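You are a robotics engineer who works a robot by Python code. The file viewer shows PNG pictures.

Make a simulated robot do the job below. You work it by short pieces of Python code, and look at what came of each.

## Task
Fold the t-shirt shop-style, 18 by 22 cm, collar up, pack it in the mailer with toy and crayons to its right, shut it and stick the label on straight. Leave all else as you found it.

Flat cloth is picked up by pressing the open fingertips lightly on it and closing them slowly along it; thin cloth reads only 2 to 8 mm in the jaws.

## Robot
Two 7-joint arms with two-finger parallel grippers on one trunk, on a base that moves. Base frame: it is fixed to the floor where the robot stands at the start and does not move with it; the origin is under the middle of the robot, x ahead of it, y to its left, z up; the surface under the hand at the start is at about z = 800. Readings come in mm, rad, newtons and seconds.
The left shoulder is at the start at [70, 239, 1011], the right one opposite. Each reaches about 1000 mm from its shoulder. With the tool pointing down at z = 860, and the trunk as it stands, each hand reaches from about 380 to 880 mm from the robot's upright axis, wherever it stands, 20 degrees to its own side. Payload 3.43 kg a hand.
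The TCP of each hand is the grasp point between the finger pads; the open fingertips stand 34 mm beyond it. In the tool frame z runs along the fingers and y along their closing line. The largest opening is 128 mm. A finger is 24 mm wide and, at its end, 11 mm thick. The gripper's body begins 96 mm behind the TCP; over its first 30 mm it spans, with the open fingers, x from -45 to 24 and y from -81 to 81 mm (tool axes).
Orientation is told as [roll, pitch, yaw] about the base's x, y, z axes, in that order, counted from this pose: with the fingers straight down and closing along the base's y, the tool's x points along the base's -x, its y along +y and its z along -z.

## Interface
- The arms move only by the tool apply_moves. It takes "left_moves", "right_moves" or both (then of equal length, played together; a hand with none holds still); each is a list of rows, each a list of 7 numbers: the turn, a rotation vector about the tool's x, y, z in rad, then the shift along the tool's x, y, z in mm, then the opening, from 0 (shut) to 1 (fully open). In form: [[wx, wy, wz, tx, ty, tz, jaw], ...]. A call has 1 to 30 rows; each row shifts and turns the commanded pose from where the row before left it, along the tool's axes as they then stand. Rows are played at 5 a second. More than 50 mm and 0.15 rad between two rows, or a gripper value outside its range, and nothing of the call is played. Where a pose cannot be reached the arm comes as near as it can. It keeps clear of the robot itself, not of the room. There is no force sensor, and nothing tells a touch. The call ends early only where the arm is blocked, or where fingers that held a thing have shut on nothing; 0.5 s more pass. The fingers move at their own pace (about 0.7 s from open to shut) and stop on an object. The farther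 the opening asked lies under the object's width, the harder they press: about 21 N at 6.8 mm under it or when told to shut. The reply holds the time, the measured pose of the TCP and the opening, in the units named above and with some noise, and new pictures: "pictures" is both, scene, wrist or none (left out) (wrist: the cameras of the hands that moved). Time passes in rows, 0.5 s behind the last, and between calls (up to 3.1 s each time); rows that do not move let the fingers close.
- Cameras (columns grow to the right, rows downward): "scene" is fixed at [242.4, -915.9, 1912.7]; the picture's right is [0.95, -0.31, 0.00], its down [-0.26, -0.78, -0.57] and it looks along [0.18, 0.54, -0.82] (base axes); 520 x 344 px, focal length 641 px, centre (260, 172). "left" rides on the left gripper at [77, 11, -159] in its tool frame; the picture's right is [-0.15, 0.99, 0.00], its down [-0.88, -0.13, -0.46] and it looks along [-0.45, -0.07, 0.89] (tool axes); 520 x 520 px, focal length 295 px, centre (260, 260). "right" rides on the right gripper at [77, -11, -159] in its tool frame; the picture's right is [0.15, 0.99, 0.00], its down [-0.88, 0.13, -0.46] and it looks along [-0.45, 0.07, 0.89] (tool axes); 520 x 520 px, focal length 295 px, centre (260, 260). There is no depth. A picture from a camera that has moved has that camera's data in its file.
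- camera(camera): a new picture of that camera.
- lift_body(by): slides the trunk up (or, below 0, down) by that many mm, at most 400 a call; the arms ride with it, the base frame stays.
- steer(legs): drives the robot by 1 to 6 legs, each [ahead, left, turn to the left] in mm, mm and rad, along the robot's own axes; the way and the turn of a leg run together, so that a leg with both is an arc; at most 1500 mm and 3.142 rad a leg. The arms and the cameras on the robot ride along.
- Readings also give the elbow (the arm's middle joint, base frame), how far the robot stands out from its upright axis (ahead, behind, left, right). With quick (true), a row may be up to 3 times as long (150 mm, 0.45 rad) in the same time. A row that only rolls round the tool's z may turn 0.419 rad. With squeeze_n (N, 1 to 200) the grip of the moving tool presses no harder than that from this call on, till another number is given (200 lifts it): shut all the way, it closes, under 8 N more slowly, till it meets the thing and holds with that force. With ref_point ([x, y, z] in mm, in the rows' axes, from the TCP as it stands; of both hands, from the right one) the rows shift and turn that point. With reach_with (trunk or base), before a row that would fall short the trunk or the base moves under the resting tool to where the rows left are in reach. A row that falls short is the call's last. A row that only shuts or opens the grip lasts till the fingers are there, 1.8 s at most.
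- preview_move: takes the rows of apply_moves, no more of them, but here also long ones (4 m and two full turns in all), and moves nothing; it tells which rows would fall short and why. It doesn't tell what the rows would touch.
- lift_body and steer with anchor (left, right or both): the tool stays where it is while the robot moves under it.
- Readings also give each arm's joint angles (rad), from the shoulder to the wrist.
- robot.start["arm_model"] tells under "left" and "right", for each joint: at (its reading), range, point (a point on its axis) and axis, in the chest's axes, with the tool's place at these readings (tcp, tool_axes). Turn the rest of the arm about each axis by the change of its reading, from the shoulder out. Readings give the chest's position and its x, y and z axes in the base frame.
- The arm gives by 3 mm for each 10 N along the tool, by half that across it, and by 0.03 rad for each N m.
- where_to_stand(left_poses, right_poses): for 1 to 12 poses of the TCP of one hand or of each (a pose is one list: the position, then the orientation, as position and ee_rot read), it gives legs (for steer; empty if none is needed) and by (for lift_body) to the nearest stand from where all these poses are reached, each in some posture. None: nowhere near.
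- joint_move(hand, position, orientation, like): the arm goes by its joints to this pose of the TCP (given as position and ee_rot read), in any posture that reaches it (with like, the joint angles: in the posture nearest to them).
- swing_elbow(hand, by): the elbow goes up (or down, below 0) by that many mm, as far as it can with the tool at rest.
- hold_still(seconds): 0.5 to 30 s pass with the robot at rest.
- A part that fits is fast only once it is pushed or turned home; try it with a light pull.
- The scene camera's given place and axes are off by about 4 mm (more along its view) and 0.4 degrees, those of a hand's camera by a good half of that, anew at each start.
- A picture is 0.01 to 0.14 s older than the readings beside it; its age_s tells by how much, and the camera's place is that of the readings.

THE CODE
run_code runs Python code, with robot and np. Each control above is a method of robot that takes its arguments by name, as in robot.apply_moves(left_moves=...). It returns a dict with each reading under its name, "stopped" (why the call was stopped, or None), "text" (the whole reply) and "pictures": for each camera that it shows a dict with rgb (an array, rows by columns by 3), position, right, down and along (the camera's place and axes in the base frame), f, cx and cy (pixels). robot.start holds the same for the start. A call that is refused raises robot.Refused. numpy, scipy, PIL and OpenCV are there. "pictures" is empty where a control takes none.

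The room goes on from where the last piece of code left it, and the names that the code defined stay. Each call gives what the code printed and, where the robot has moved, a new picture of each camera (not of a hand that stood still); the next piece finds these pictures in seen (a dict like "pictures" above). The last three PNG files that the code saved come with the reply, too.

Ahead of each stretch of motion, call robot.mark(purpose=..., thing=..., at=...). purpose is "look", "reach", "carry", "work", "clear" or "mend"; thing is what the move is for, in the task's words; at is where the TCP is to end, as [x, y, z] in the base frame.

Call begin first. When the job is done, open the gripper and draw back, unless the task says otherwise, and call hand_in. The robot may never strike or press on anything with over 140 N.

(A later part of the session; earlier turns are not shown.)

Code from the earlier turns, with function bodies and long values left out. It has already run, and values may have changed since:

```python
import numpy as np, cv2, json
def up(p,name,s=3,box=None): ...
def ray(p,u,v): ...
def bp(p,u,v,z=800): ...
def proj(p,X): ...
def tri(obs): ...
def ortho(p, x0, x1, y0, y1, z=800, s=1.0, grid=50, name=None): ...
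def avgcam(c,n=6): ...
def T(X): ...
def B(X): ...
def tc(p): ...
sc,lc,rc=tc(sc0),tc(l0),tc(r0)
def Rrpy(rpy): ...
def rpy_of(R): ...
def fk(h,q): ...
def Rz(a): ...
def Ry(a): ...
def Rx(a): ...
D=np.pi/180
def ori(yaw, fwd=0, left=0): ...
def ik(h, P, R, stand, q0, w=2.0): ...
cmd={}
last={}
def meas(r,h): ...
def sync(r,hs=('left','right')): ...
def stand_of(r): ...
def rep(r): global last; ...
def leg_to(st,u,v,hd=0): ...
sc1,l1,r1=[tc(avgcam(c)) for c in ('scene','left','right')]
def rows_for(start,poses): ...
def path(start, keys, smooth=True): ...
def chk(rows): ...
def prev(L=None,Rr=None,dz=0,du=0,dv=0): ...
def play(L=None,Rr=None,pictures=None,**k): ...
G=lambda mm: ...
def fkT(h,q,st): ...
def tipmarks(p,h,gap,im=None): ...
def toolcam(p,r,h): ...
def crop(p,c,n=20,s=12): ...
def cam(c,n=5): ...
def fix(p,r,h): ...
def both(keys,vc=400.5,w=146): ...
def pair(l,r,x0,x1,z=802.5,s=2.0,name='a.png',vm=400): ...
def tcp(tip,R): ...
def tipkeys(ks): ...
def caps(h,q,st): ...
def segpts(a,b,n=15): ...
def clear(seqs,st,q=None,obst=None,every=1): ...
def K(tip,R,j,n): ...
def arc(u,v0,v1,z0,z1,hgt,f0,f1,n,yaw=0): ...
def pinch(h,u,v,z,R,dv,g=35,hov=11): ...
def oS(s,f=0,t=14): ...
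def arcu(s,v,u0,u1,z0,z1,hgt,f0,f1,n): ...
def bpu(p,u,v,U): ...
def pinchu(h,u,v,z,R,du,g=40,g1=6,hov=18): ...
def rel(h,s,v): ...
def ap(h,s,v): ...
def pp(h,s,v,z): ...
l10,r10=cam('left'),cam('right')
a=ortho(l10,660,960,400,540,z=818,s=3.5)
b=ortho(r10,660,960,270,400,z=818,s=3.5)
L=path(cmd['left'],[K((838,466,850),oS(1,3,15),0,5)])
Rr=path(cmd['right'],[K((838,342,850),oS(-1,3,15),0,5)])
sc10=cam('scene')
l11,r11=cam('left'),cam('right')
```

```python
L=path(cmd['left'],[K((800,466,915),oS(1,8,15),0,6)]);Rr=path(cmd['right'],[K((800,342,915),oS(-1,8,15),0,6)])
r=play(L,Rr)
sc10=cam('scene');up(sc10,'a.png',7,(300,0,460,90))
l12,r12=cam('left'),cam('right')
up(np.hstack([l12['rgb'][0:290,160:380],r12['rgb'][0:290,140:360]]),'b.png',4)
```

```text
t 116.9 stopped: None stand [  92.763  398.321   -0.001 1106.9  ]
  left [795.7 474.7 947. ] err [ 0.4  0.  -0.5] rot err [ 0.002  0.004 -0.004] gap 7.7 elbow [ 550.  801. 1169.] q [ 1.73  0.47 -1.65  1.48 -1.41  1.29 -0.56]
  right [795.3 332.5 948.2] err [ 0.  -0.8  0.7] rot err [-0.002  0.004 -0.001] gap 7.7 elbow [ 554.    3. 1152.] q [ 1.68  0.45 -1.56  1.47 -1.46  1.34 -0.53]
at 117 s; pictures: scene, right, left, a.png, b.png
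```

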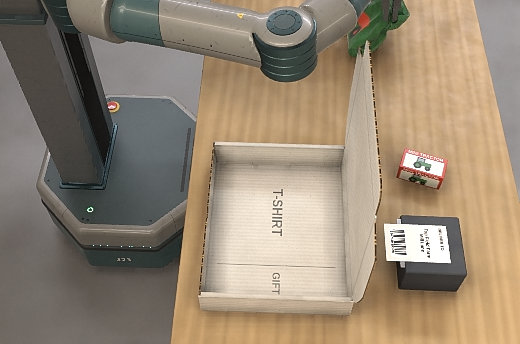

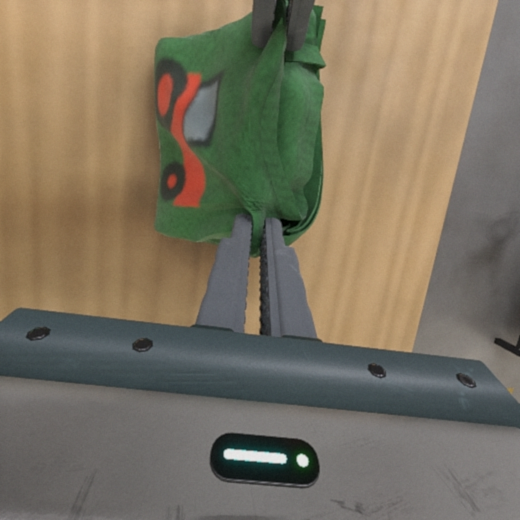

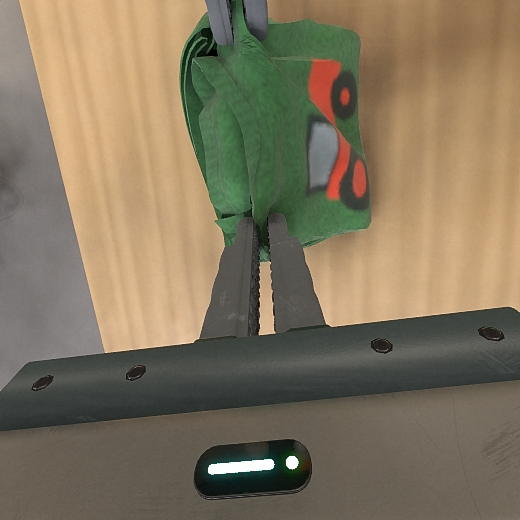

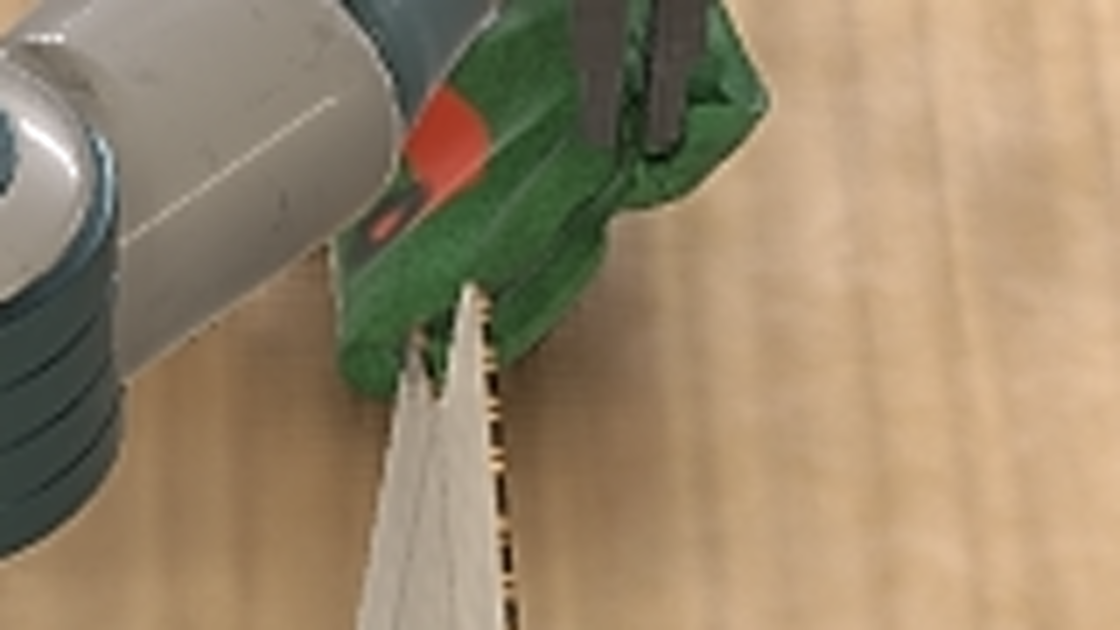

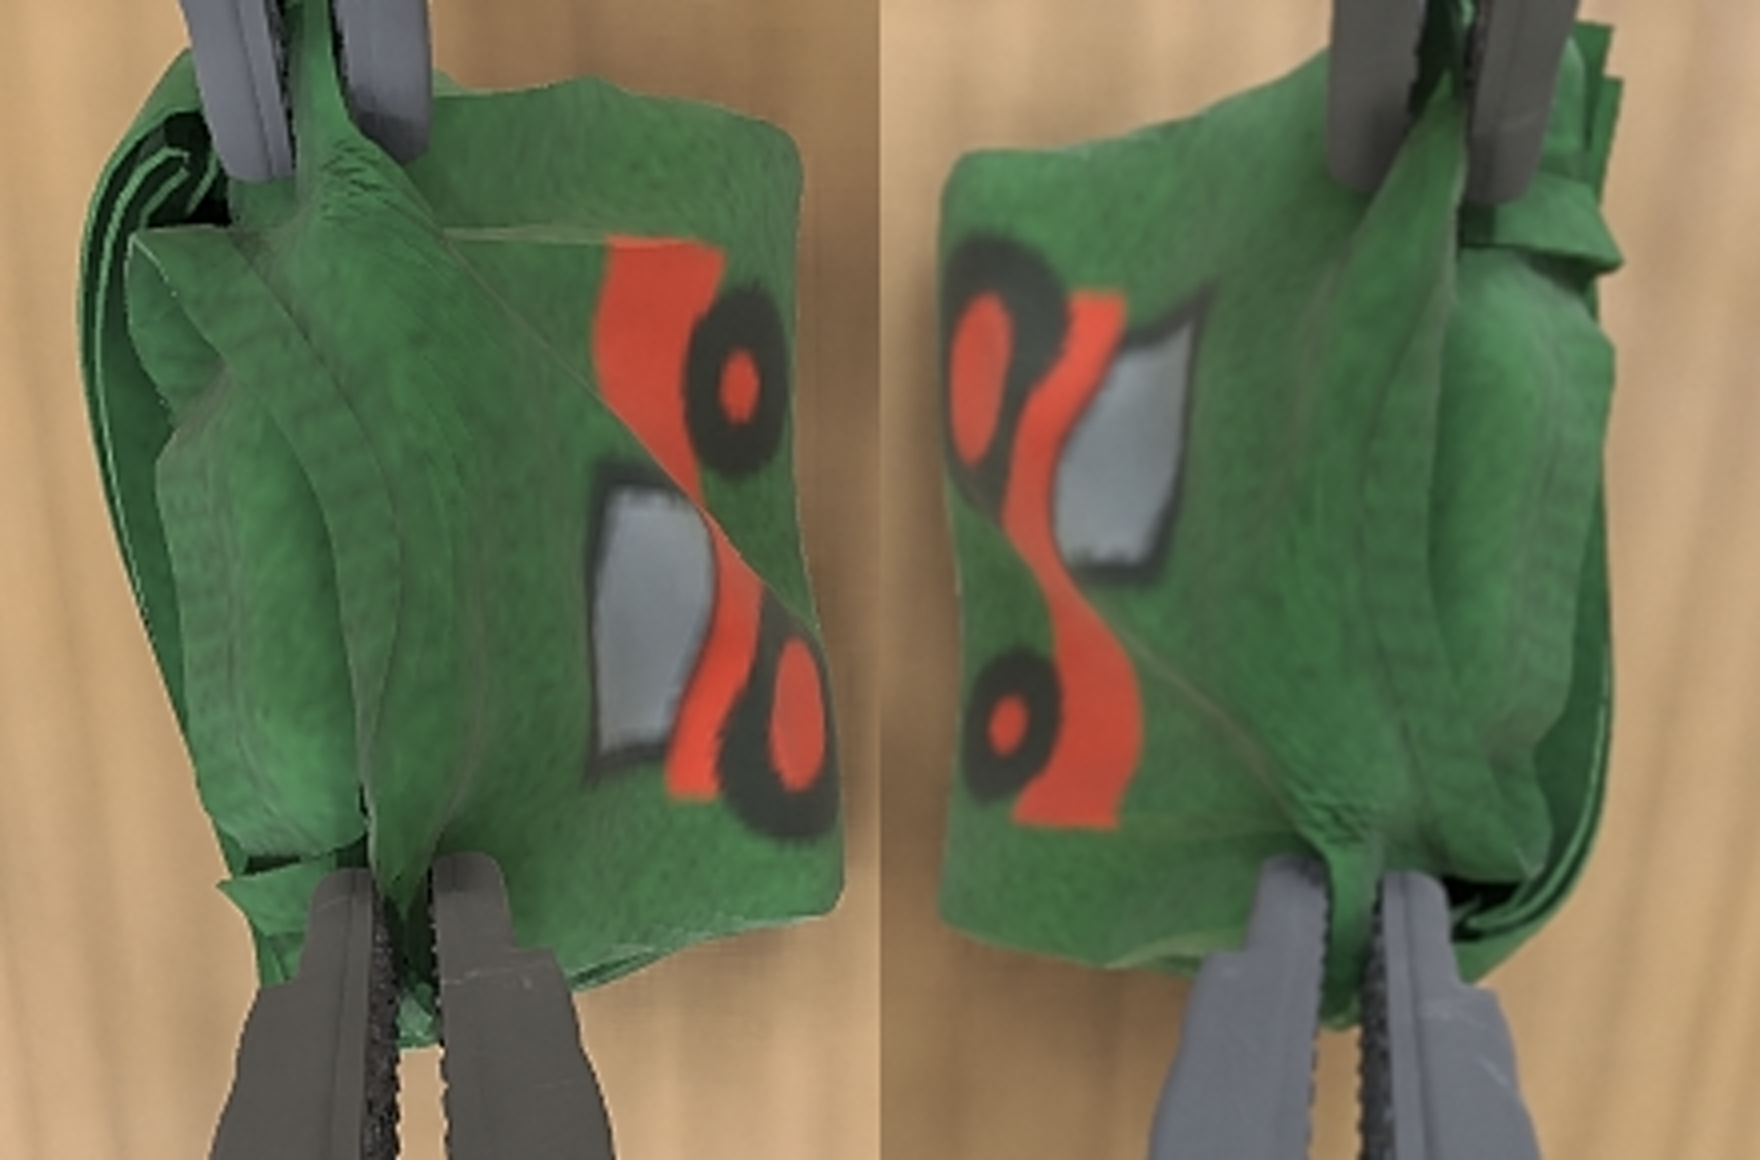

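```python
TA=np.degrees(np.arctan2(-27.8,84))
def oT(yaw,phi): return Rz(yaw*D)@ori(90,0,-phi)
print(TA)
for ub,vb in ((95,0),(110,0),(110,50),(95,-50),(110,-50)):
    stx=np.array([ub,vb,0,1107.])
    print('== stand',ub,vb)
    L=tipkeys([((520,150,1045),oS(1,12,15),0),((480,-56,1045),oS(1,12,15),0),((480,-56,950),oS(1,12,15),0),((590,-56,815),oS(1,12,15),0),((590,-56,920),oS(1,12,15),0),((600,160,930),oT(0,20),0),((800,130,900),oT(TA,25),0),((853,-11,870),oT(TA,25),0),((853,-11,810),oT(TA,25),0),((600,160,930),oT(0,25),0),((500,-275,930),oT(0,25),0),((500,-275,812),oT(0,25),0)])
    Rr=tipkeys([((520,26,1045),oS(-1,12,15),0),((480,-180,1045),oS(-1,12,15),0),((480,-180,950),oS(-1,12,15),0),((590,-180,815),oS(-1,12,15),0),((590,-180,920),oS(-1,12,15),0),((500,-400,900),ori(-20),0),((480,-465,850),ori(18),0),((480,-465,806),ori(18),0),((480,-465,930),ori(18),0),((610,-272,810),ori(0),0),((500,-520,930),ori(0),0),((500,-520,930),ori(0),0)])
    q=clear({'left':L,'right':Rr},stx)
```

```text
-18.312084580555425
== stand 95 0
0 arms 24.0 ('cam', 'cam') obst 113.0 ('right', 'body') ik [0.1 0.2] elb [ 421.  551. 1255.] [ 526. -375. 1291.]
1 arms 24.0 ('cam', 'cam') obst 151.0 ('right', 'body') ik [0.1 2.1] elb [ 512.  337. 1337.] [ 395. -577. 1230.]
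2 arms 36.0 ('cam', 'cam') obst 113.0 ('right', 'body') ik [ 0.1 38. ] elb [ 547.  318. 1282.] [ 413. -580. 1176.]
3 arms 24.0 ('cam', 'cam') obst 42.0 ('left', 'body') ik [0.1 0.1] elb [ 577.  332. 1173.] [ 433. -570. 1093.]
4 arms 24.0 ('cam', 'cam') obst 42.0 ('left', 'body') ik [0.1 0. ] elb [ 558.  343. 1239.] [ 432. -570. 1148.]
5 arms 363.0 ('upper', 'upper') obst 118.0 ('left', 'cam') ik [0.1 0.2] elb [ 448.  554. 1176.] [ 278. -651. 1127.]
6 arms 363.0 ('upper', 'upper') obst 113.0 ('left', 'cam') ik [0.3 0.1] elb [ 551.  421. 1129.] [ 207. -665. 1111.]
7 arms 363.0 ('upper', 'upper') obst 82.0 ('left', 'fore') ik [0.2 0. ] elb [ 591.  258. 1113.] [ 209. -665. 1105.]
8 arms 363.0 ('upper', 'upper') obst 81.0 ('left', 'fore') ik [0.  0.1] elb [ 590.  254. 1079.] [ 217. -663. 1123.]
9 arms 326.0 ('fing', 'body') obst 27.0 ('right', 'motor') ik [0.3 0.1] elb [ 437.  569. 1146.] [ 440. -564. 1092.]
10 arms 146.0 ('cam', 'body') obst 97.0 ('left', 'body') ik [0.2 0.1] elb [ 577.  168. 1189.] [ 205. -665. 1119.]
11 arms 152.0 ('cam', 'body') obst 80.0 ('left', 'fore') ik [0. 0.] elb [ 584.  162. 1113.] [ 205. -665. 1119.]
== stand 110 0
0 arms 24.0 ('cam', 'cam') obst 112.0 ('right', 'body') ik [0.1 0.2] elb [ 431.  552. 1259.] [ 538. -372. 1297.]
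1 arms 25.0 ('cam', 'cam') obst 142.0 ('right', 'body') ik [ 0.1 11.9] elb [ 523.  333. 1345.] [ 410. -577. 1232.]
2 arms 43.0 ('cam', 'cam') obst 102.0 ('right', 'body') ik [ 0.1 49.1] elb [ 560.  310. 1290.] [ 428. -580. 1175.]
3 arms 24.0 ('cam', 'cam') obst 42.0 ('left', 'body') ik [0.1 0.1] elb [ 592.  327. 1179.] [ 444. -574. 1088.]
4 arms 24.0 ('cam', 'cam') obst 42.0 ('left', 'body') ik [0.1 0. ] elb [ 571.  341. 1246.] [ 443. -573. 1144.]
5 arms 363.0 ('upper', 'upper') obst 118.0 ('left', 'cam') ik [0.1 0.3] elb [ 457.  559. 1180.] [ 282. -654. 1124.]
6 arms 363.0 ('upper', 'upper') obst 113.0 ('left', 'cam') ik [0.3 0.1] elb [ 560.  434. 1132.] [ 208. -666. 1110.]
7 arms 363.0 ('upper', 'upper') obst 93.0 ('left', 'fore') ik [0.2 0. ] elb [ 605.  281. 1114.] [ 210. -666. 1105.]
8 arms 363.0 ('upper', 'upper') obst 92.0 ('left', 'fore') ik [0.  0.1] elb [ 604.  278. 1081.] [ 219. -665. 1120.]
9 arms 326.0 ('fing', 'body') obst 27.0 ('right', 'motor') ik [0.3 0.1] elb [ 446.  574. 1148.] [ 449. -569. 1088.]
10 arms 146.0 ('cam', 'body') obst 90.0 ('left', 'fore') ik [0.2 0.1] elb [ 591.  164. 1193.] [ 206. -666. 1118.]
11 arms 152.0 ('cam', 'body') obst 68.0 ('left', 'fore') ik [0.1 0. ] elb [ 598.  157. 1116.] [ 206. -666. 1118.]
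== stand 110 50
0 arms 24.0 ('cam', 'cam') obst 112.0 ('right', 'body') ik [0.2 0.2] elb [ 466.  556. 1283.] [ 519. -376. 1288.]
1 arms 26.0 ('cam', 'cam') obst 146.0 ('right', 'body') ik [0.1 7.3] elb [ 528.  330. 1351.] [ 357. -565. 1207.]
2 arms 47.0 ('cam', 'cam') obst 108.0 ('right', 'body') ik [ 0.1 44. ] elb [ 561.  307. 1299.] [ 362. -572. 1160.]
3 arms 24.0 ('cam', 'cam') obst 42.0 ('left', 'body') ik [0.1 0.1] elb [ 597.  322. 1191.] [ 397. -556. 1093.]
4 arms 24.0 ('cam', 'cam') obst 42.0 ('left', 'body') ik [0.1 0. ] elb [ 577.  338. 1255.] [ 397. -555. 1140.]
5 arms 363.0 ('upper', 'upper') obst 118.0 ('left', 'cam') ik [0.1 0.2] elb [ 491.  572. 1193.] [ 242. -612. 1119.]
6 arms 363.0 ('upper', 'upper') obst 113.0 ('left', 'cam') ik [0.3 0.1] elb [ 574.  453. 1133.] [ 178. -617. 1108.]
7 arms 363.0 ('upper', 'upper') obst 95.0 ('left', 'body') ik [0.2 0. ] elb [ 606.  284. 1114.] [ 179. -617. 1106.]
8 arms 363.0 ('upper', 'upper') obst 93.0 ('left', 'fore') ik [0.  0.1] elb [ 605.  280. 1080.] [ 190. -617. 1115.]
9 arms 326.0 ('fing', 'body') obst 27.0 ('right', 'motor') ik [0.3 0.1] elb [ 482.  590. 1154.] [ 413. -546. 1091.]
10 arms 146.0 ('cam', 'body') obst 97.0 ('left', 'body') ik [0.1 0.1] elb [ 578.  167. 1196.] [ 187. -617. 1116.]
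11 arms 152.0 ('cam', 'body') obst 78.0 ('left', 'fore') ik [0. 0.] elb [ 585.  159. 1124.] [ 187. -617. 1116.]
== stand 95 -50
0 arms 24.0 ('cam', 'cam') obst 113.0 ('right', 'body') ik [0.1 0.2] elb [ 382.  539. 1230.] [ 539. -372. 1296.]
1 arms 24.0 ('cam', 'cam') obst 152.0 ('left', 'body') ik [0.1 0.3] elb [ 501.  341. 1325.] [ 439. -583. 1252.]
2 arms 29.0 ('cam', 'cam') obst 116.0 ('right', 'body') ik [ 0.1 35.9] elb [ 537.  325. 1268.] [ 466. -579. 1193.]
3 arms 24.0 ('cam', 'cam') obst 42.0 ('left', 'body') ik [0.1 0.1] elb [ 563.  337. 1158.] [ 476. -580. 1096.]
4 arms 24.0 ('cam', 'cam') obst 42.0 ('left', 'body') ik [0.1 0. ] elb [ 545.  346. 1226.] [ 472. -580. 1158.]
5 arms 363.0 ('upper', 'upper') obst 118.0 ('left', 'cam') ik [0.1 0.2] elb [ 414.  534. 1164.] [ 322. -685. 1135.]
6 arms 363.0 ('upper', 'upper') obst 113.0 ('left', 'cam') ik [0.3 0.1] elb [ 538.  398. 1128.] [ 246. -709. 1114.]
7 arms 363.0 ('upper', 'upper') obst 79.0 ('left', 'fore') ik [0.2 0. ] elb [ 587.  251. 1112.] [ 247. -709. 1105.]
8 arms 363.0 ('upper', 'upper') obst 77.0 ('left', 'fore') ik [0.  0.1] elb [ 587.  248. 1079.] [ 254. -707. 1132.]
9 arms 326.0 ('fing', 'body') obst 27.0 ('right', 'motor') ik [0.3 0.1] elb [ 402.  546. 1139.] [ 475. -582. 1095.]
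10 arms 146.0 ('cam', 'body') obst 93.0 ('left', 'fore') ik [0.2 0.1] elb [ 584.  167. 1180.] [ 232. -711. 1123.]
11 arms 152.0 ('cam', 'body') obst 75.0 ('left', 'fore') ik [0.1 0. ] elb [ 590.  162. 1100.] [ 232. -711. 1123.]
== stand 110 -50
0 arms 24.0 ('cam', 'cam') obst 112.0 ('right', 'body') ik [0.1 0.2] elb [ 392.  542. 1232.] [ 551. -369. 1303.]
1 arms 23.0 ('cam', 'cam') obst 144.0 ('right', 'body') ik [ 0.1 10. ] elb [ 512.  337. 1333.] [ 455. -580. 1255.]
2 arms 27.0 ('cam', 'cam') obst 105.0 ('right', 'body') ik [ 5.7 46.9] elb [ 551.  316. 1276.] [ 484. -575. 1193.]
3 arms 24.0 ('cam', 'cam') obst 42.0 ('left', 'body') ik [0.1 0.1] elb [ 578.  334. 1163.] [ 489. -583. 1091.]
4 arms 24.0 ('cam', 'cam') obst 42.0 ('left', 'body') ik [0.1 0. ] elb [ 558.  345. 1232.] [ 486. -582. 1155.]
5 arms 363.0 ('upper', 'upper') obst 118.0 ('left', 'cam') ik [0.2 0.3] elb [ 422.  539. 1166.] [ 329. -689. 1132.]
6 arms 363.0 ('upper', 'upper') obst 113.0 ('left', 'cam') ik [0.3 0.1] elb [ 545.  411. 1130.] [ 248. -711. 1112.]
7 arms 363.0 ('upper', 'upper') obst 89.0 ('left', 'fore') ik [0.1 0. ] elb [ 599.  272. 1114.] [ 250. -711. 1104.]
8 arms 363.0 ('upper', 'upper') obst 88.0 ('left', 'fore') ik [0.  0.1] elb [ 599.  269. 1081.] [ 257. -709. 1129.]
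9 arms 326.0 ('fing', 'body') obst 27.0 ('right', 'motor') ik [0.2 0.1] elb [ 409.  551. 1141.] [ 485. -586. 1090.]
10 arms 146.0 ('cam', 'body') obst 84.0 ('left', 'fore') ik [0.2 0.1] elb [ 599.  162. 1184.] [ 234. -713. 1121.]
11 arms 152.0 ('cam', 'body') obst 63.0 ('left', 'fore') ik [0.1 0. ] elb [ 605.  157. 1102.] [ 234. -713. 1121.]
at 117 s; pictures: none, as the robot has not moved
```

```python
def two(keys,hw=62):
    return [path(cmd[h],[K((u,v+hw*s,z),oS(s,f,15),j,n) for u,v,z,f,j,n in keys]) for h,s in (('left',1),('right',-1))]
L,Rr=two([(735,404,985,10,0,4),(630,385,1040,8,0,5),(535,340,1050,4,0,6)])
prev(L,Rr);q=clear({'left':L,'right':Rr},stand_of(last),every=3)
robot.mark(purpose='carry',thing='folded t-shirt to the mailer',at=B(tcp((590,-56,815),oS(1,12,15))).tolist())
r=play(L,Rr)
```

```text
{'left_moves': (15, (np.float64(25.8), np.float64(0.012))), 'right_moves': (15, (np.float64(25.8), np.float64(0.012)))} every row is in reach
0 arms 25.0 ('cam', 'cam') obst 45.0 ('right', 'fore') ik [0. 0.] elb [ 548.  809. 1179.] [ 553.   -3. 1162.]
3 arms 25.0 ('cam', 'cam') obst 76.0 ('right', 'fore') ik [0. 0.] elb [ 530.  832. 1211.] [ 537.  -25. 1193.]
6 arms 25.0 ('cam', 'cam') obst 104.0 ('right', 'fore') ik [0. 0.] elb [ 515.  841. 1241.] [ 518.  -48. 1219.]
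9 arms 26.0 ('cam', 'cam') obst 132.0 ('right', 'fore') ik [0. 0.] elb [ 508.  839. 1261.] [ 498.  -73. 1232.]
12 arms 26.0 ('cam', 'cam') obst 156.0 ('right', 'fore') ik [0. 0.] elb [ 508.  825. 1277.] [ 477.  -98. 1236.]
14 arms 27.0 ('cam', 'cam') obst 171.0 ('right', 'fore') ik [0. 0.] elb [ 512.  809. 1286.] [ 461. -117. 1236.]
t 120.9 stopped: None stand [  91.318  397.904   -0.001 1107.1  ]
  left [ 532.5  411.  1082.4] err [-0.2  0.2 -0.4] rot err [ 0.002 -0.002 -0.005] gap 7.7 elbow [ 510.  809. 1284.] q [ 2.03  0.49 -1.49  2.11 -1.17  1.35  0.09]
  right [ 532.7  268.6 1083.2] err [ 0.  -0.6  0.4] rot err [-0.004 -0.002  0.002] gap 7.7 elbow [ 459. -117. 1239.] q [ 1.96  0.77 -1.4   2.2  -1.13  1.48 -0.06]
at 121 s; pictures: scene, right, left
```

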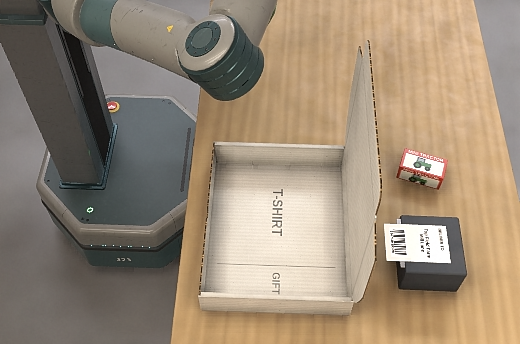

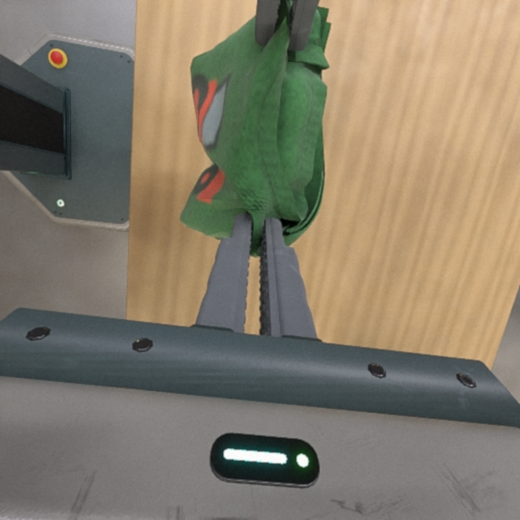

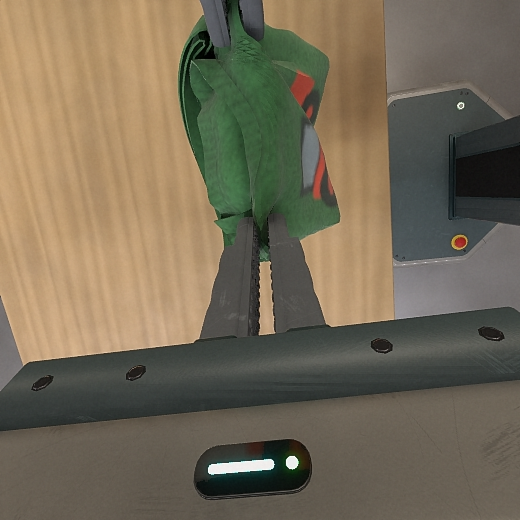

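```python
l13,r13=cam('left',2),cam('right',2)
c1=tri([(l13,329,57),(r13,181,218)]);c2=tri([(l13,339,222),(r13,191,59)]);print(c1,c2)
if min(c1[0][2],c2[0][2])>900:
    r=robot.steer(legs=[leg_to(stand_of(last),82,-60)]);sync(r);rep(r)
```

```text
(array([470.71 , 271.652, 972.173]), [array([-1.4,  0.3]), array([-1.3, -0.1])]) (array([468.201, 412.505, 950.81 ]), [array([ 0.1, -0. ]), array([0.1, 0.1])])
t 124.6 stopped: None stand [  82.931  -66.848    0.004 1107.1  ]
  left [ 523.7  -51.7 1082.4] err [0. 0. 0.] rot err [0. 0. 0.] gap 7.7 elbow [ 500.  347. 1284.] q [ 2.03  0.49 -1.49  2.11 -1.17  1.35  0.09]
  right [ 524.5 -194.6 1083.7] err [0. 0. 0.] rot err [0. 0. 0.] gap 7.7 elbow [ 452. -580. 1238.] q [ 1.96  0.77 -1.4   2.2  -1.13  1.48 -0.07]
at 125 s; pictures: scene, right, left
```

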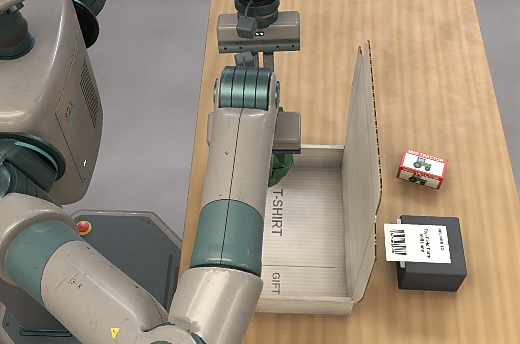

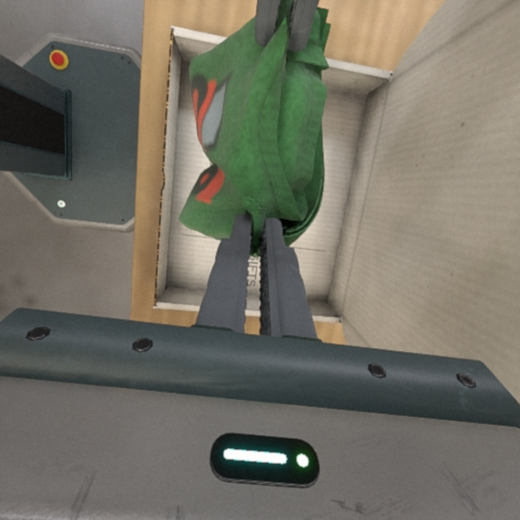

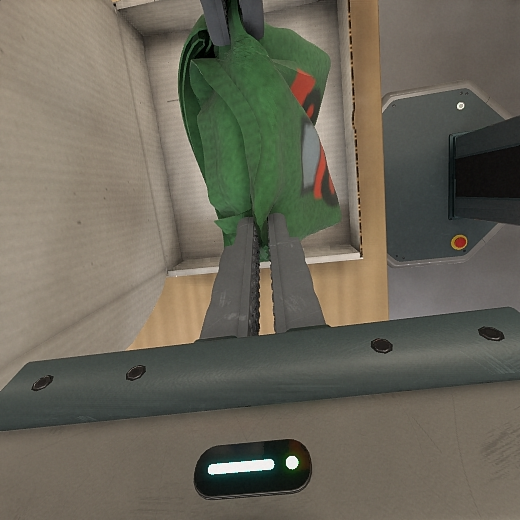

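```python
l14,r14=cam('left'),cam('right')
a=ortho(l14,380,740,-370,50,z=864,s=2);b=ortho(r14,380,740,-370,50,z=864,s=2);up(np.hstack([a,b]),'a.png',1)
up(l14,'b.png',2)
```

```text
at 125 s; pictures: a.png, b.png
```

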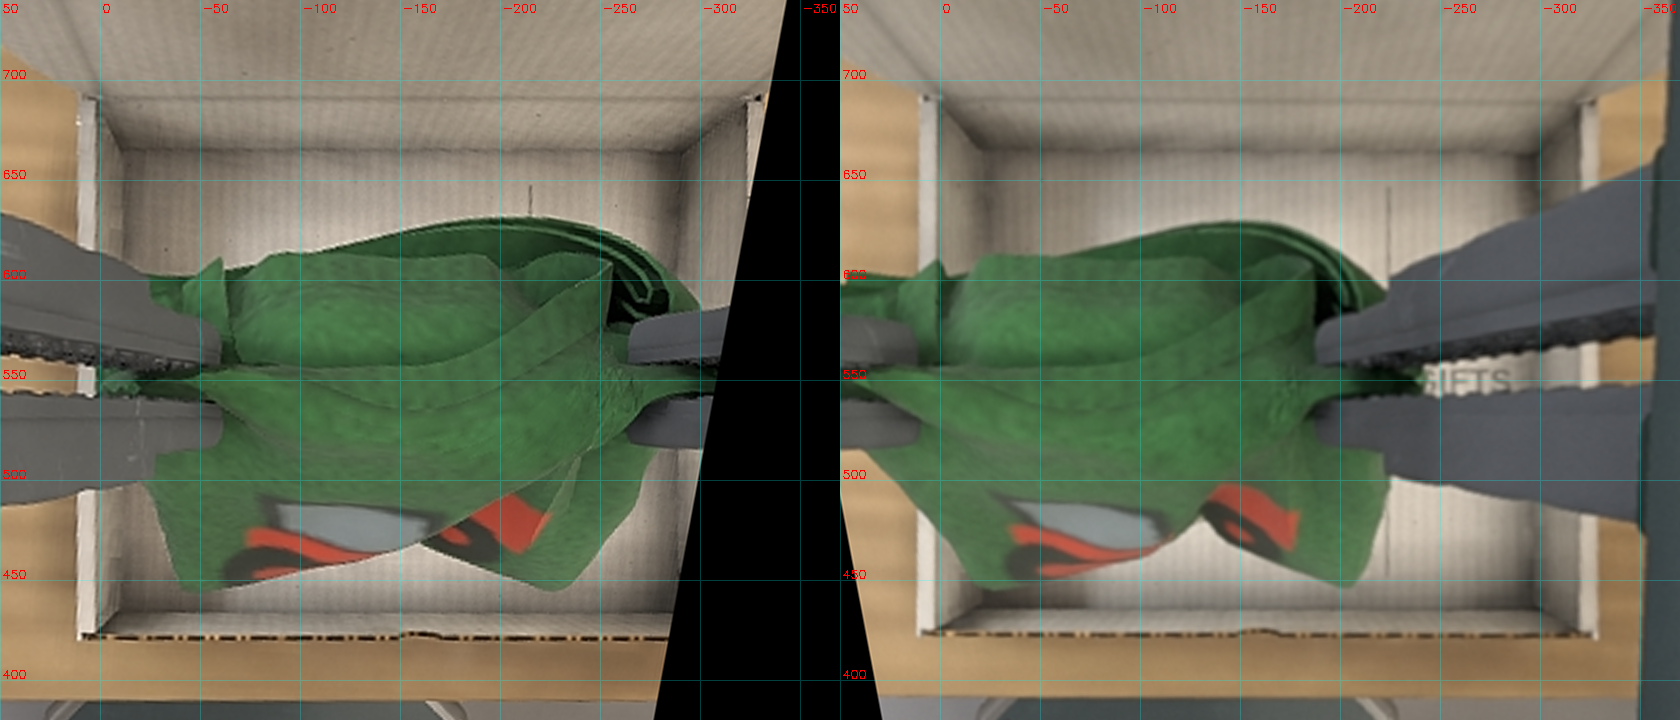

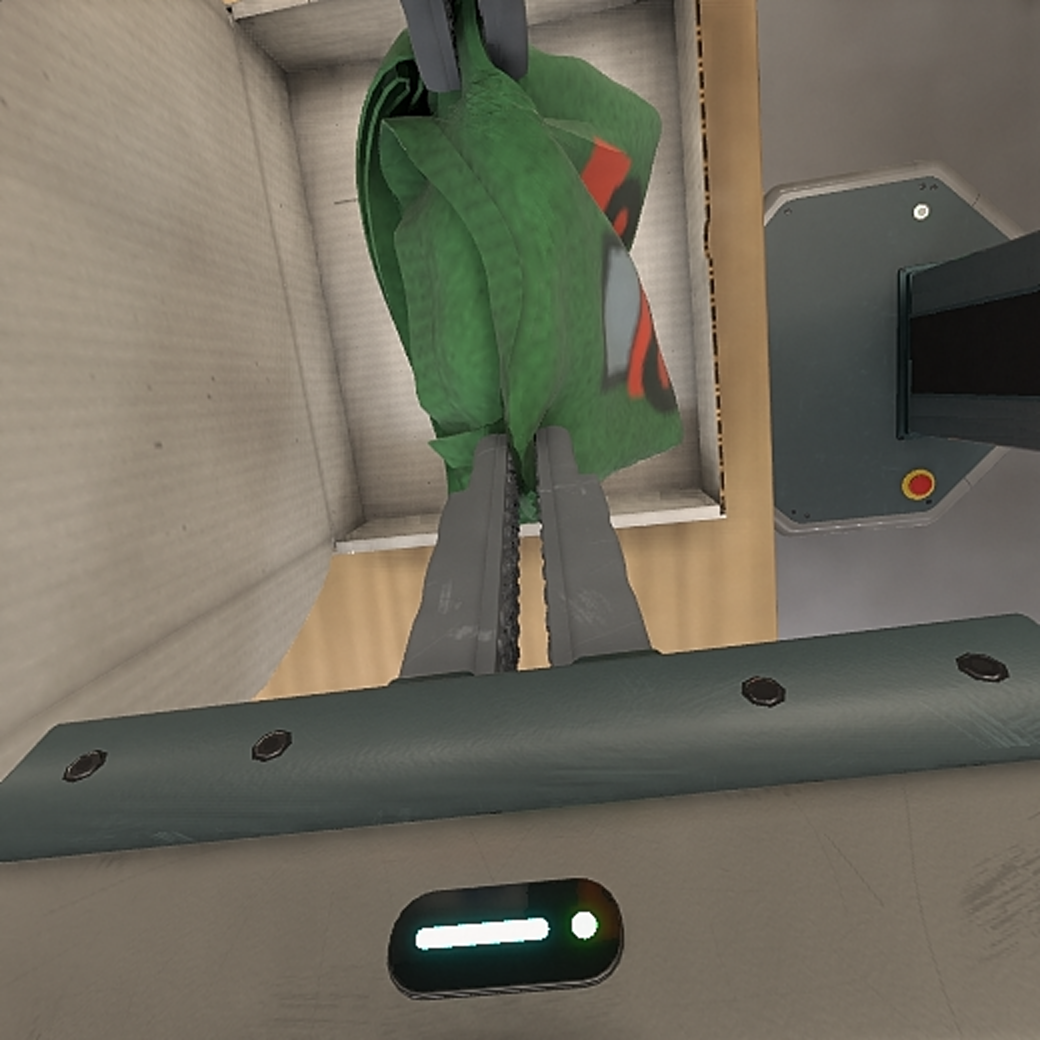

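```python
L,Rr=two([(517,-119,945,4,0,6),(540,-118,885,4,0,4),(578,-118,822,4,0,6)])
prev(L,Rr);q=clear({'left':L,'right':Rr},stand_of(last),every=3)
r=play(L,Rr)
l15,r15=cam('left'),cam('right')
a=ortho(l15,400,700,-118,20,z=825,s=3.5);b=ortho(r15,400,700,-260,-118,z=825,s=3.5);up(np.hstack([a,b]),'a.png',1)
```

```text
{'left_moves': (16, (np.float64(19.1), np.float64(0.0))), 'right_moves': (16, (np.float64(19.5), np.float64(0.001)))} every row is in reach
0 arms 27.0 ('cam', 'cam') obst 85.0 ('right', 'body') ik [0. 0.] elb [ 505.  347. 1274.] [ 455. -583. 1228.]
3 arms 27.0 ('cam', 'cam') obst 92.0 ('left', 'body') ik [0. 0.] elb [ 516.  349. 1246.] [ 462. -586. 1200.]
6 arms 26.0 ('cam', 'cam') obst 89.0 ('left', 'body') ik [0. 0.] elb [ 526.  349. 1216.] [ 468. -586. 1172.]
9 arms 27.0 ('cam', 'cam') obst 68.0 ('left', 'body') ik [0. 0.] elb [ 534.  349. 1185.] [ 474. -585. 1144.]
12 arms 27.0 ('cam', 'cam') obst 50.0 ('left', 'body') ik [0. 0.] elb [ 538.  348. 1161.] [ 478. -582. 1122.]
15 arms 27.0 ('cam', 'cam') obst 31.0 ('left', 'body') ik [0. 0.] elb [ 541.  346. 1141.] [ 482. -578. 1106.]
t 128.2 stopped: stopped in row 14 (right hand): the arm was blocked; the commanded pose is now the measured one stand [  79.533  -57.762    0.005 1105.7  ]
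  left [550.1 -41.8 890.8] err [-25.5   5.4  36. ] rot err [-0.003 -0.003  0.001] gap 7.7 elbow [ 537.  348. 1165.] q [ 1.73  0.48 -1.72  2.19 -1.61  1.18  0.15]
  right [ 551.9 -182.2  898.1] err [-23.8   6.6  43.3] rot err [-0.002 -0.014  0.006] gap 7.7 elbow [ 475. -584. 1132.] q [ 1.66  0.79 -1.62  2.28 -1.58  1.27 -0.06]
t: 128.2
left_position: [503.0, -226.7, 890.8]
left_ee_rot: [-0.073, 0.265, 1.223]
left_finger_gap: 7.7
left_joint angles: [1.733, 0.483, -1.721, 2.187, -1.606, 1.18, 0.148]
left_elbow: [623.0, 144.0, 1165.0]
right_position: [456.8, -359.3, 898.1]
right_ee_rot: [0.084, 0.26, -1.909]
right_finger_gap: 7.7
right_joint angles: [1.655, 0.789, -1.616, 2.285, -1.581, 1.271, -0.059]
right_elbow: [248.0, -711.0, 1132.0]
left joints allow a turn about the tool's z of: [3.142, -2.793]
right joints allow a turn about the tool's z of: [2.967, -2.967]
trunk travel left (down, up): [-586.0, 354.0]
robot x,
at 129 s; pictures: scene, right, left, a.png
```

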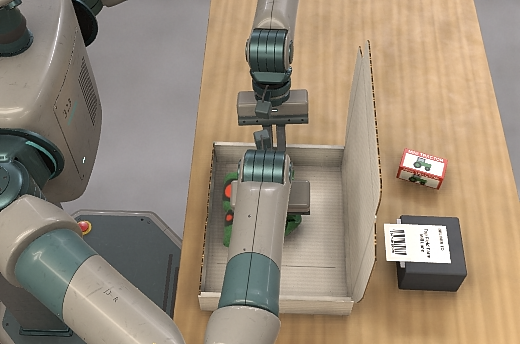

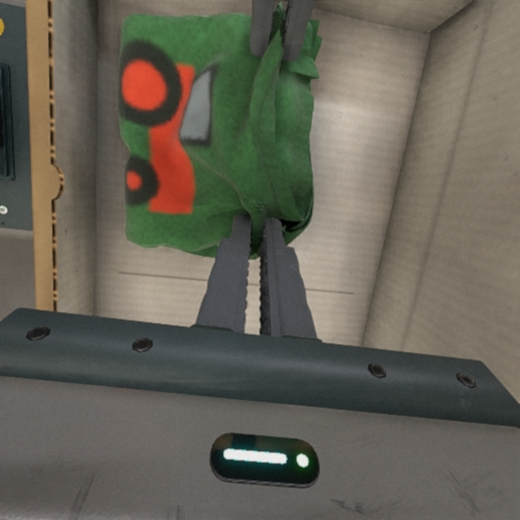

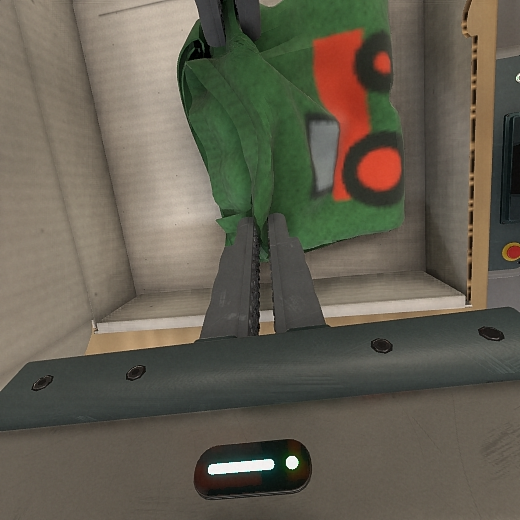

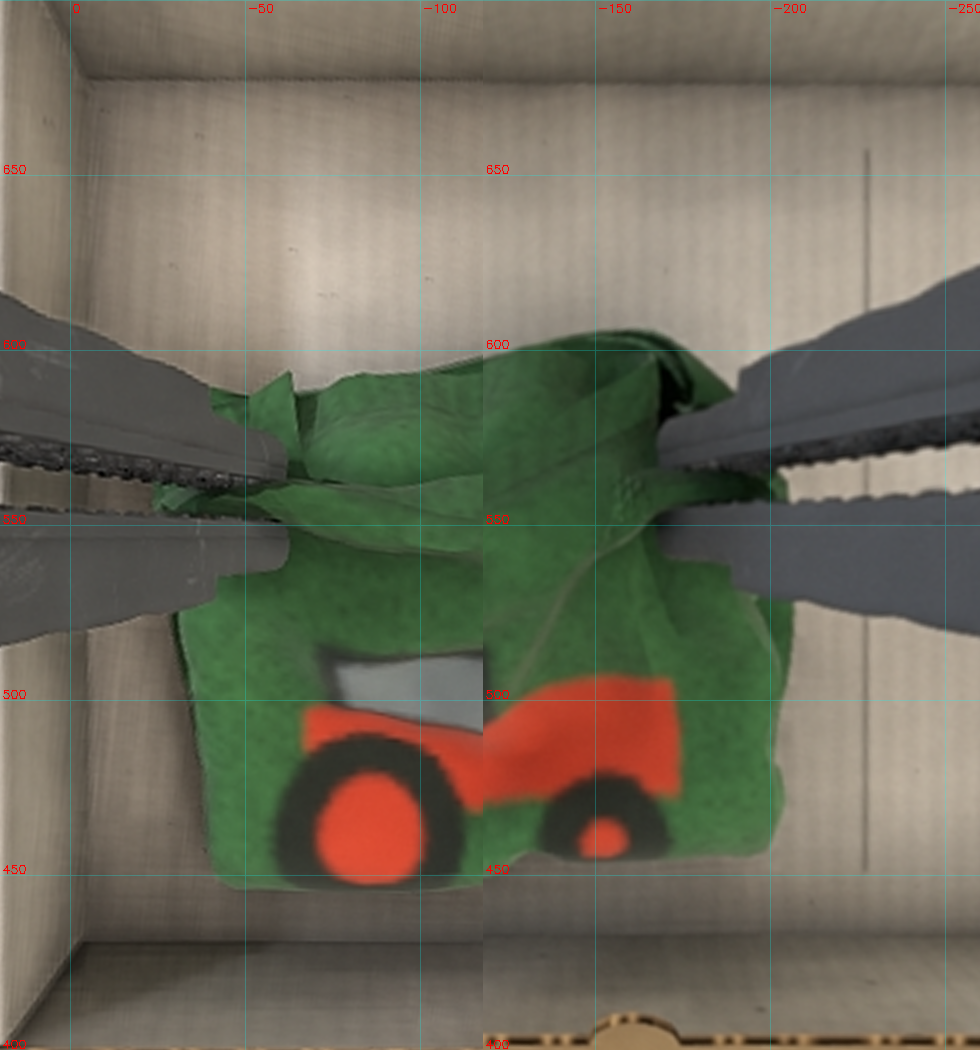

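```python
print(last['text'])
up(rc,'a.png',3,(0,0,200,340));up(r1,'b.png',5,(0,70,200,200))
print([bp(r1,u,v,0).round() for u,v in [(141,128),(113,120)]])
```

```text
t: 128.2
left_position: [503.0, -226.7, 890.8]
left_ee_rot: [-0.073, 0.265, 1.223]
left_finger_gap: 7.7
left_joint angles: [1.733, 0.483, -1.721, 2.187, -1.606, 1.18, 0.148]
left_elbow: [623.0, 144.0, 1165.0]
right_position: [456.8, -359.3, 898.1]
right_ee_rot: [0.084, 0.26, -1.909]
right_finger_gap: 7.7
right_joint angles: [1.655, 0.789, -1.616, 2.285, -1.581, 1.271, -0.059]
right_elbow: [248.0, -711.0, 1132.0]
left joints allow a turn about the tool's z of: [3.142, -2.793]
right joints allow a turn about the tool's z of: [2.967, -2.967]
trunk travel left (down, up): [-586.0, 354.0]
robot x, y, heading: [49.8, -87.4, -0.339]
stands out: [540.0, 300.0, 490.0, 580.0]
chest position: [55.1, -81.4, 1105.7]
chest axes: [[0.942, -0.3357, -0.0005], [0.3357, 0.9419, -0.0073], [0.0029, 0.0067, 1.0]]
stopped in row 14 (right hand): the arm was blocked; the commanded pose is now the measured one
[array([ 423., -474.,    0.]), array([ 412., -566.,    0.])]
at 129 s; pictures: a.png, b.png
```

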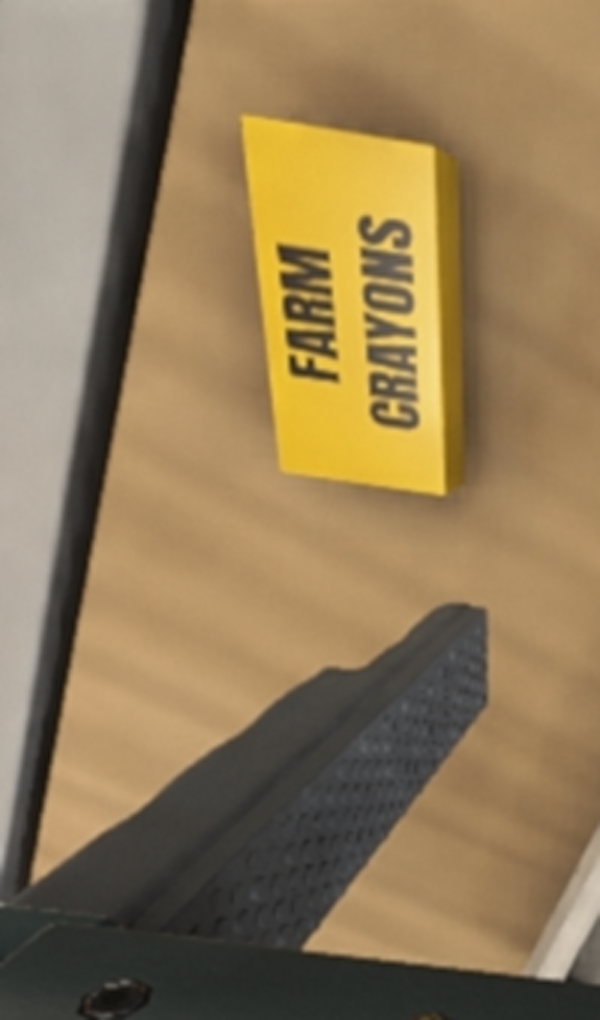

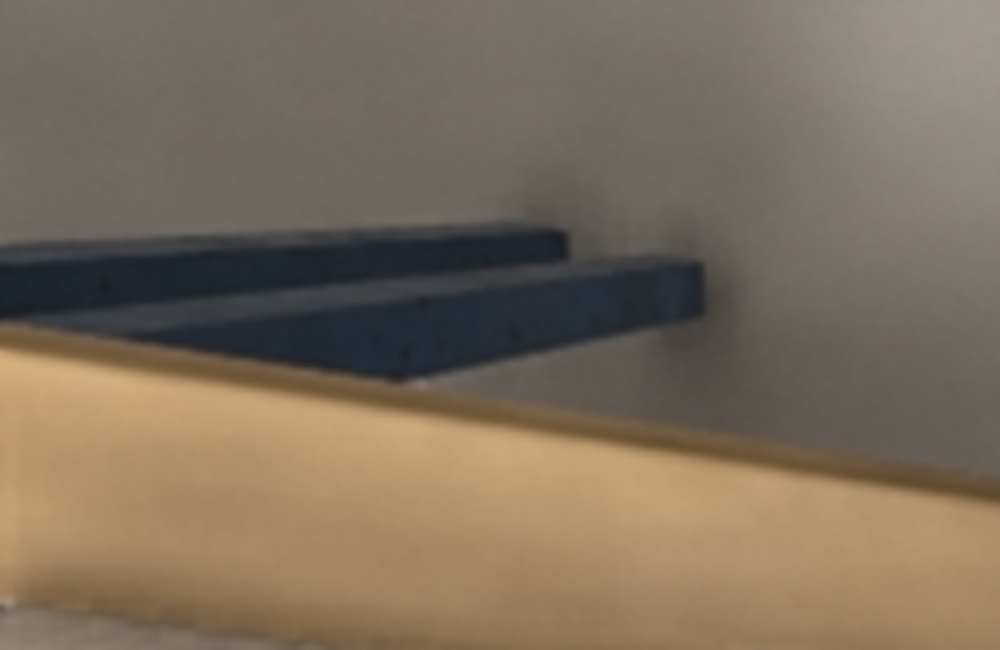

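```python
robot.mark(purpose='mend',thing='right elbow off the obstacle',at=list(last['right_position']))
r=robot.swing_elbow(hand='right',by=120);rep(r);print(r['text'][-420:])
```

```text
t 130.2 stopped: None stand [  83.035  -65.96     0.004 1105.8  ]
  left [551.  -46.4 891.2] err [ 0.8 -4.6  0.4] rot err [ 0.003  0.001 -0.   ] gap 7.7 elbow [ 535.  350. 1166.] q [ 1.74  0.49 -1.72  2.2  -1.61  1.18  0.15]
  right [ 552.5 -187.   897.1] err [ 0.7 -4.8 -1. ] rot err [ 0.002  0.    -0.002] gap 7.7 elbow [ 467. -557. 1247.] q [ 2.04  0.7  -2.09  2.29 -1.5   0.92 -0.05]
e_rot: [0.084, 0.262, -1.911]
right_finger_gap: 7.7
right_joint angles: [2.039, 0.698, -2.091, 2.292, -1.504, 0.922, -0.054]
right_elbow: [249.0, -683.0, 1247.0]
trunk travel left (down, up): [-586.0, 354.0]
robot x, y, heading: [49.5, -87.6, -0.341]
stands out: [540.0, 300.0, 480.0, 580.0]
chest position: [55.6, -90.3, 1105.8]
chest axes: [[0.9416, -0.3368, -0.0039], [0.3368, 0.9416, 0.0002], [0.0036, -0.0015, 1.0]]
at 130 s; pictures: scene, right
```

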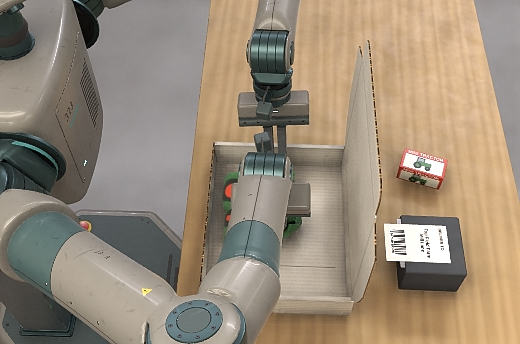

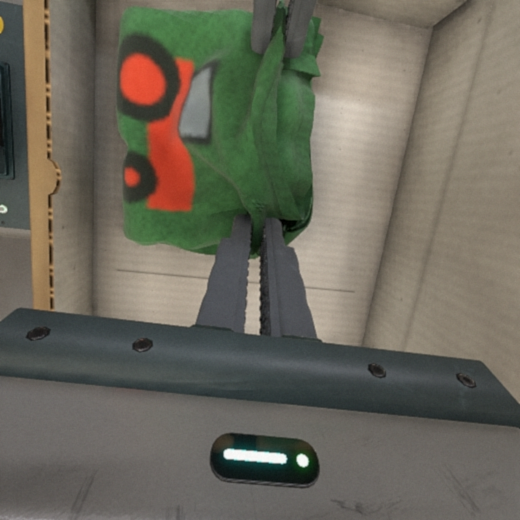

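```python
sync(r)
def tilt(r): 
    a=T(np.array(r['chest axes'])[2]);return (a[:2]*1000).round(1)
L,Rr=two([(580,-118,822,4,0,6)])
robot.mark(purpose='carry',thing='folded t-shirt into the mailer',at=B(L[-1][0]).tolist())
r=play(L,Rr);print(tilt(r))
l15,r15=cam('left'),cam('right')
a=ortho(l15,400,700,-118,20,z=822,s=3.5);b=ortho(r15,400,700,-260,-118,z=822,s=3.5);up(np.hstack([a,b]),'a.png',1)
```

```text
t 132.6 stopped: None stand [  83.009  -66.182    0.004 1105.7  ]
  left [577.5 -47.4 855.1] err [-0.1 -0.2  0.3] rot err [-0.002 -0.    -0.   ] gap 7.7 elbow [ 540.  348. 1138.] q [ 1.67  0.49 -1.75  2.12 -1.66  1.15  0.08]
  right [ 578.5 -188.   854.5] err [ 0.9  0.8 -0.3] rot err [ 0.002 -0.002  0.005] gap 7.7 elbow [ 484. -550. 1220.] q [ 1.95  0.68 -2.13  2.2  -1.56  0.88 -0.1 ]
[ 3.8 -0.4]
at 133 s; pictures: scene, right, left, a.png
```

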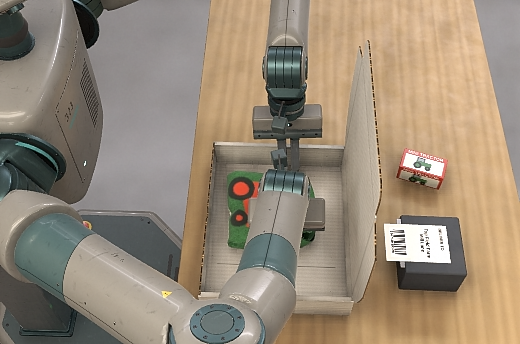

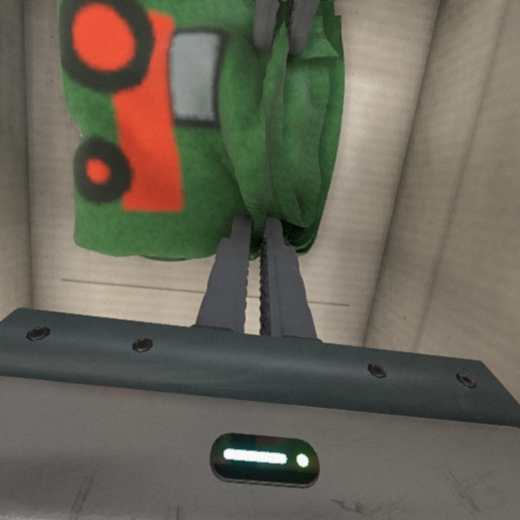

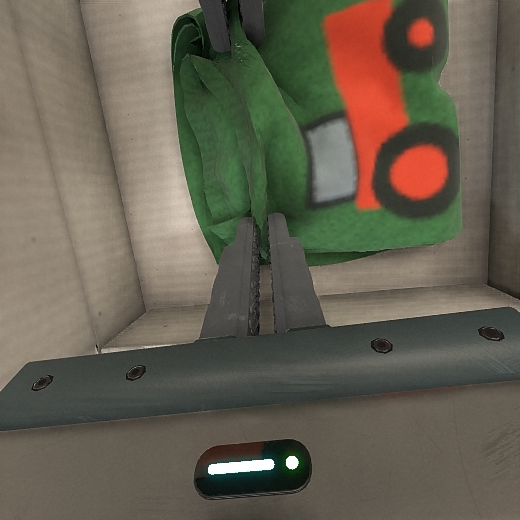

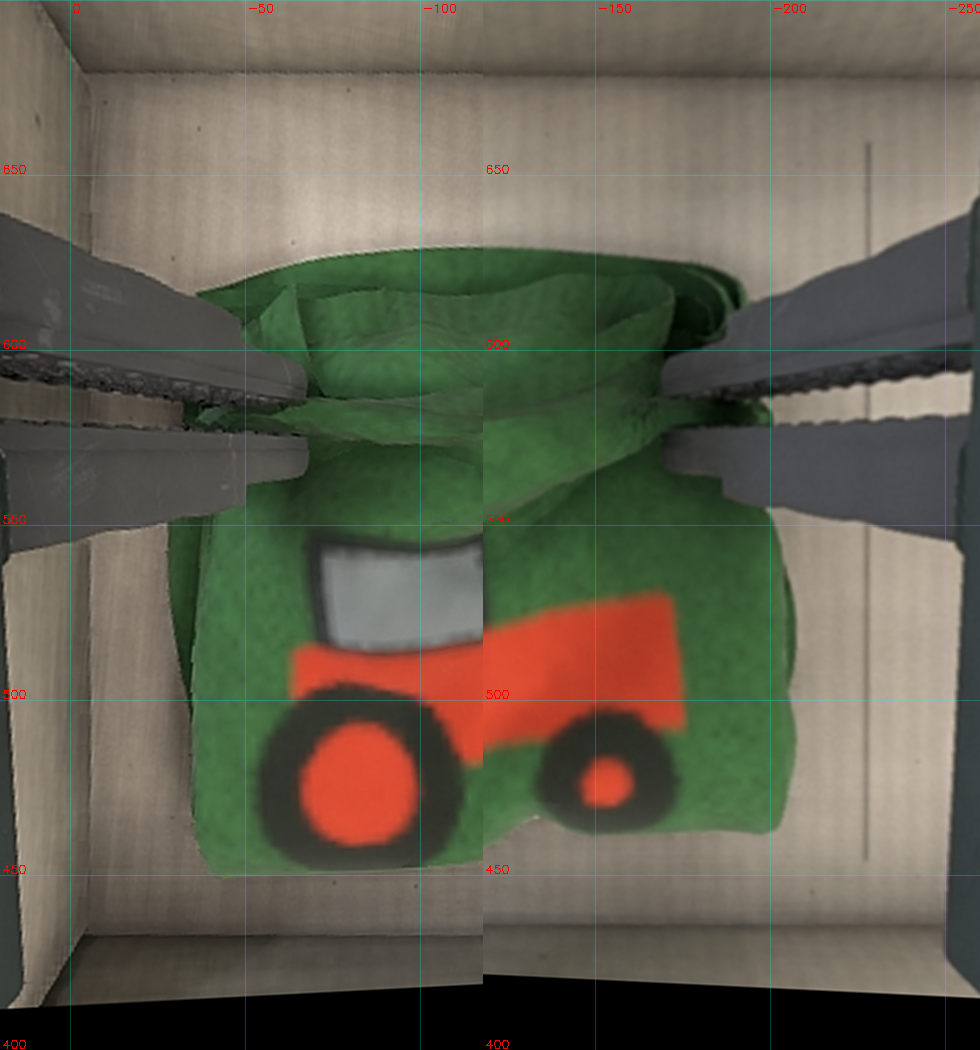

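```python
def sp(h,s):
    R=oS(s,2,15);v=-118+62*s
    return path(cmd[h],[K((579,v,815),R,None,2)])+[(tcp((579+24*k/8,v,815-0.5*k/8),R),R,G(8+48*k/8)) for k in range(1,9)]+[(tcp((603,v,z),R),R,G(56)) for z in (822,835,850)]
L=sp('left',1);Rr=sp('right',-1)
robot.mark(purpose='clear',thing='folded t-shirt (spread and let go)',at=B(L[-1][0]).tolist())
r=play(L,Rr);print(tilt(r))
l16,r16=cam('left'),cam('right')
a=ortho(l16,400,700,-118,20,z=822,s=3.5);b=ortho(r16,400,700,-260,-118,z=822,s=3.5);up(np.hstack([a,b]),'a.png',1)
```

```text
t 136.7 stopped: None stand [  83.453  -66.234    0.004 1105.7  ]
  left [602.6 -47.2 881.8] err [ 0.8 -0.  -1. ] rot err [0.002 0.004 0.001] gap 56.6 elbow [ 538.  346. 1153.] q [ 1.7   0.48 -1.72  2.01 -1.53  1.18 -0.04]
  right [ 603.3 -187.7  881.2] err [ 1.5  1.1 -1.6] rot err [ 0.007 -0.     0.   ] gap 55.7 elbow [ 482. -547. 1229.] q [ 1.97  0.67 -2.08  2.1  -1.39  0.93 -0.26]
[ 4.2 -0.4]
at 137 s; pictures: scene, right, left, a.png
```

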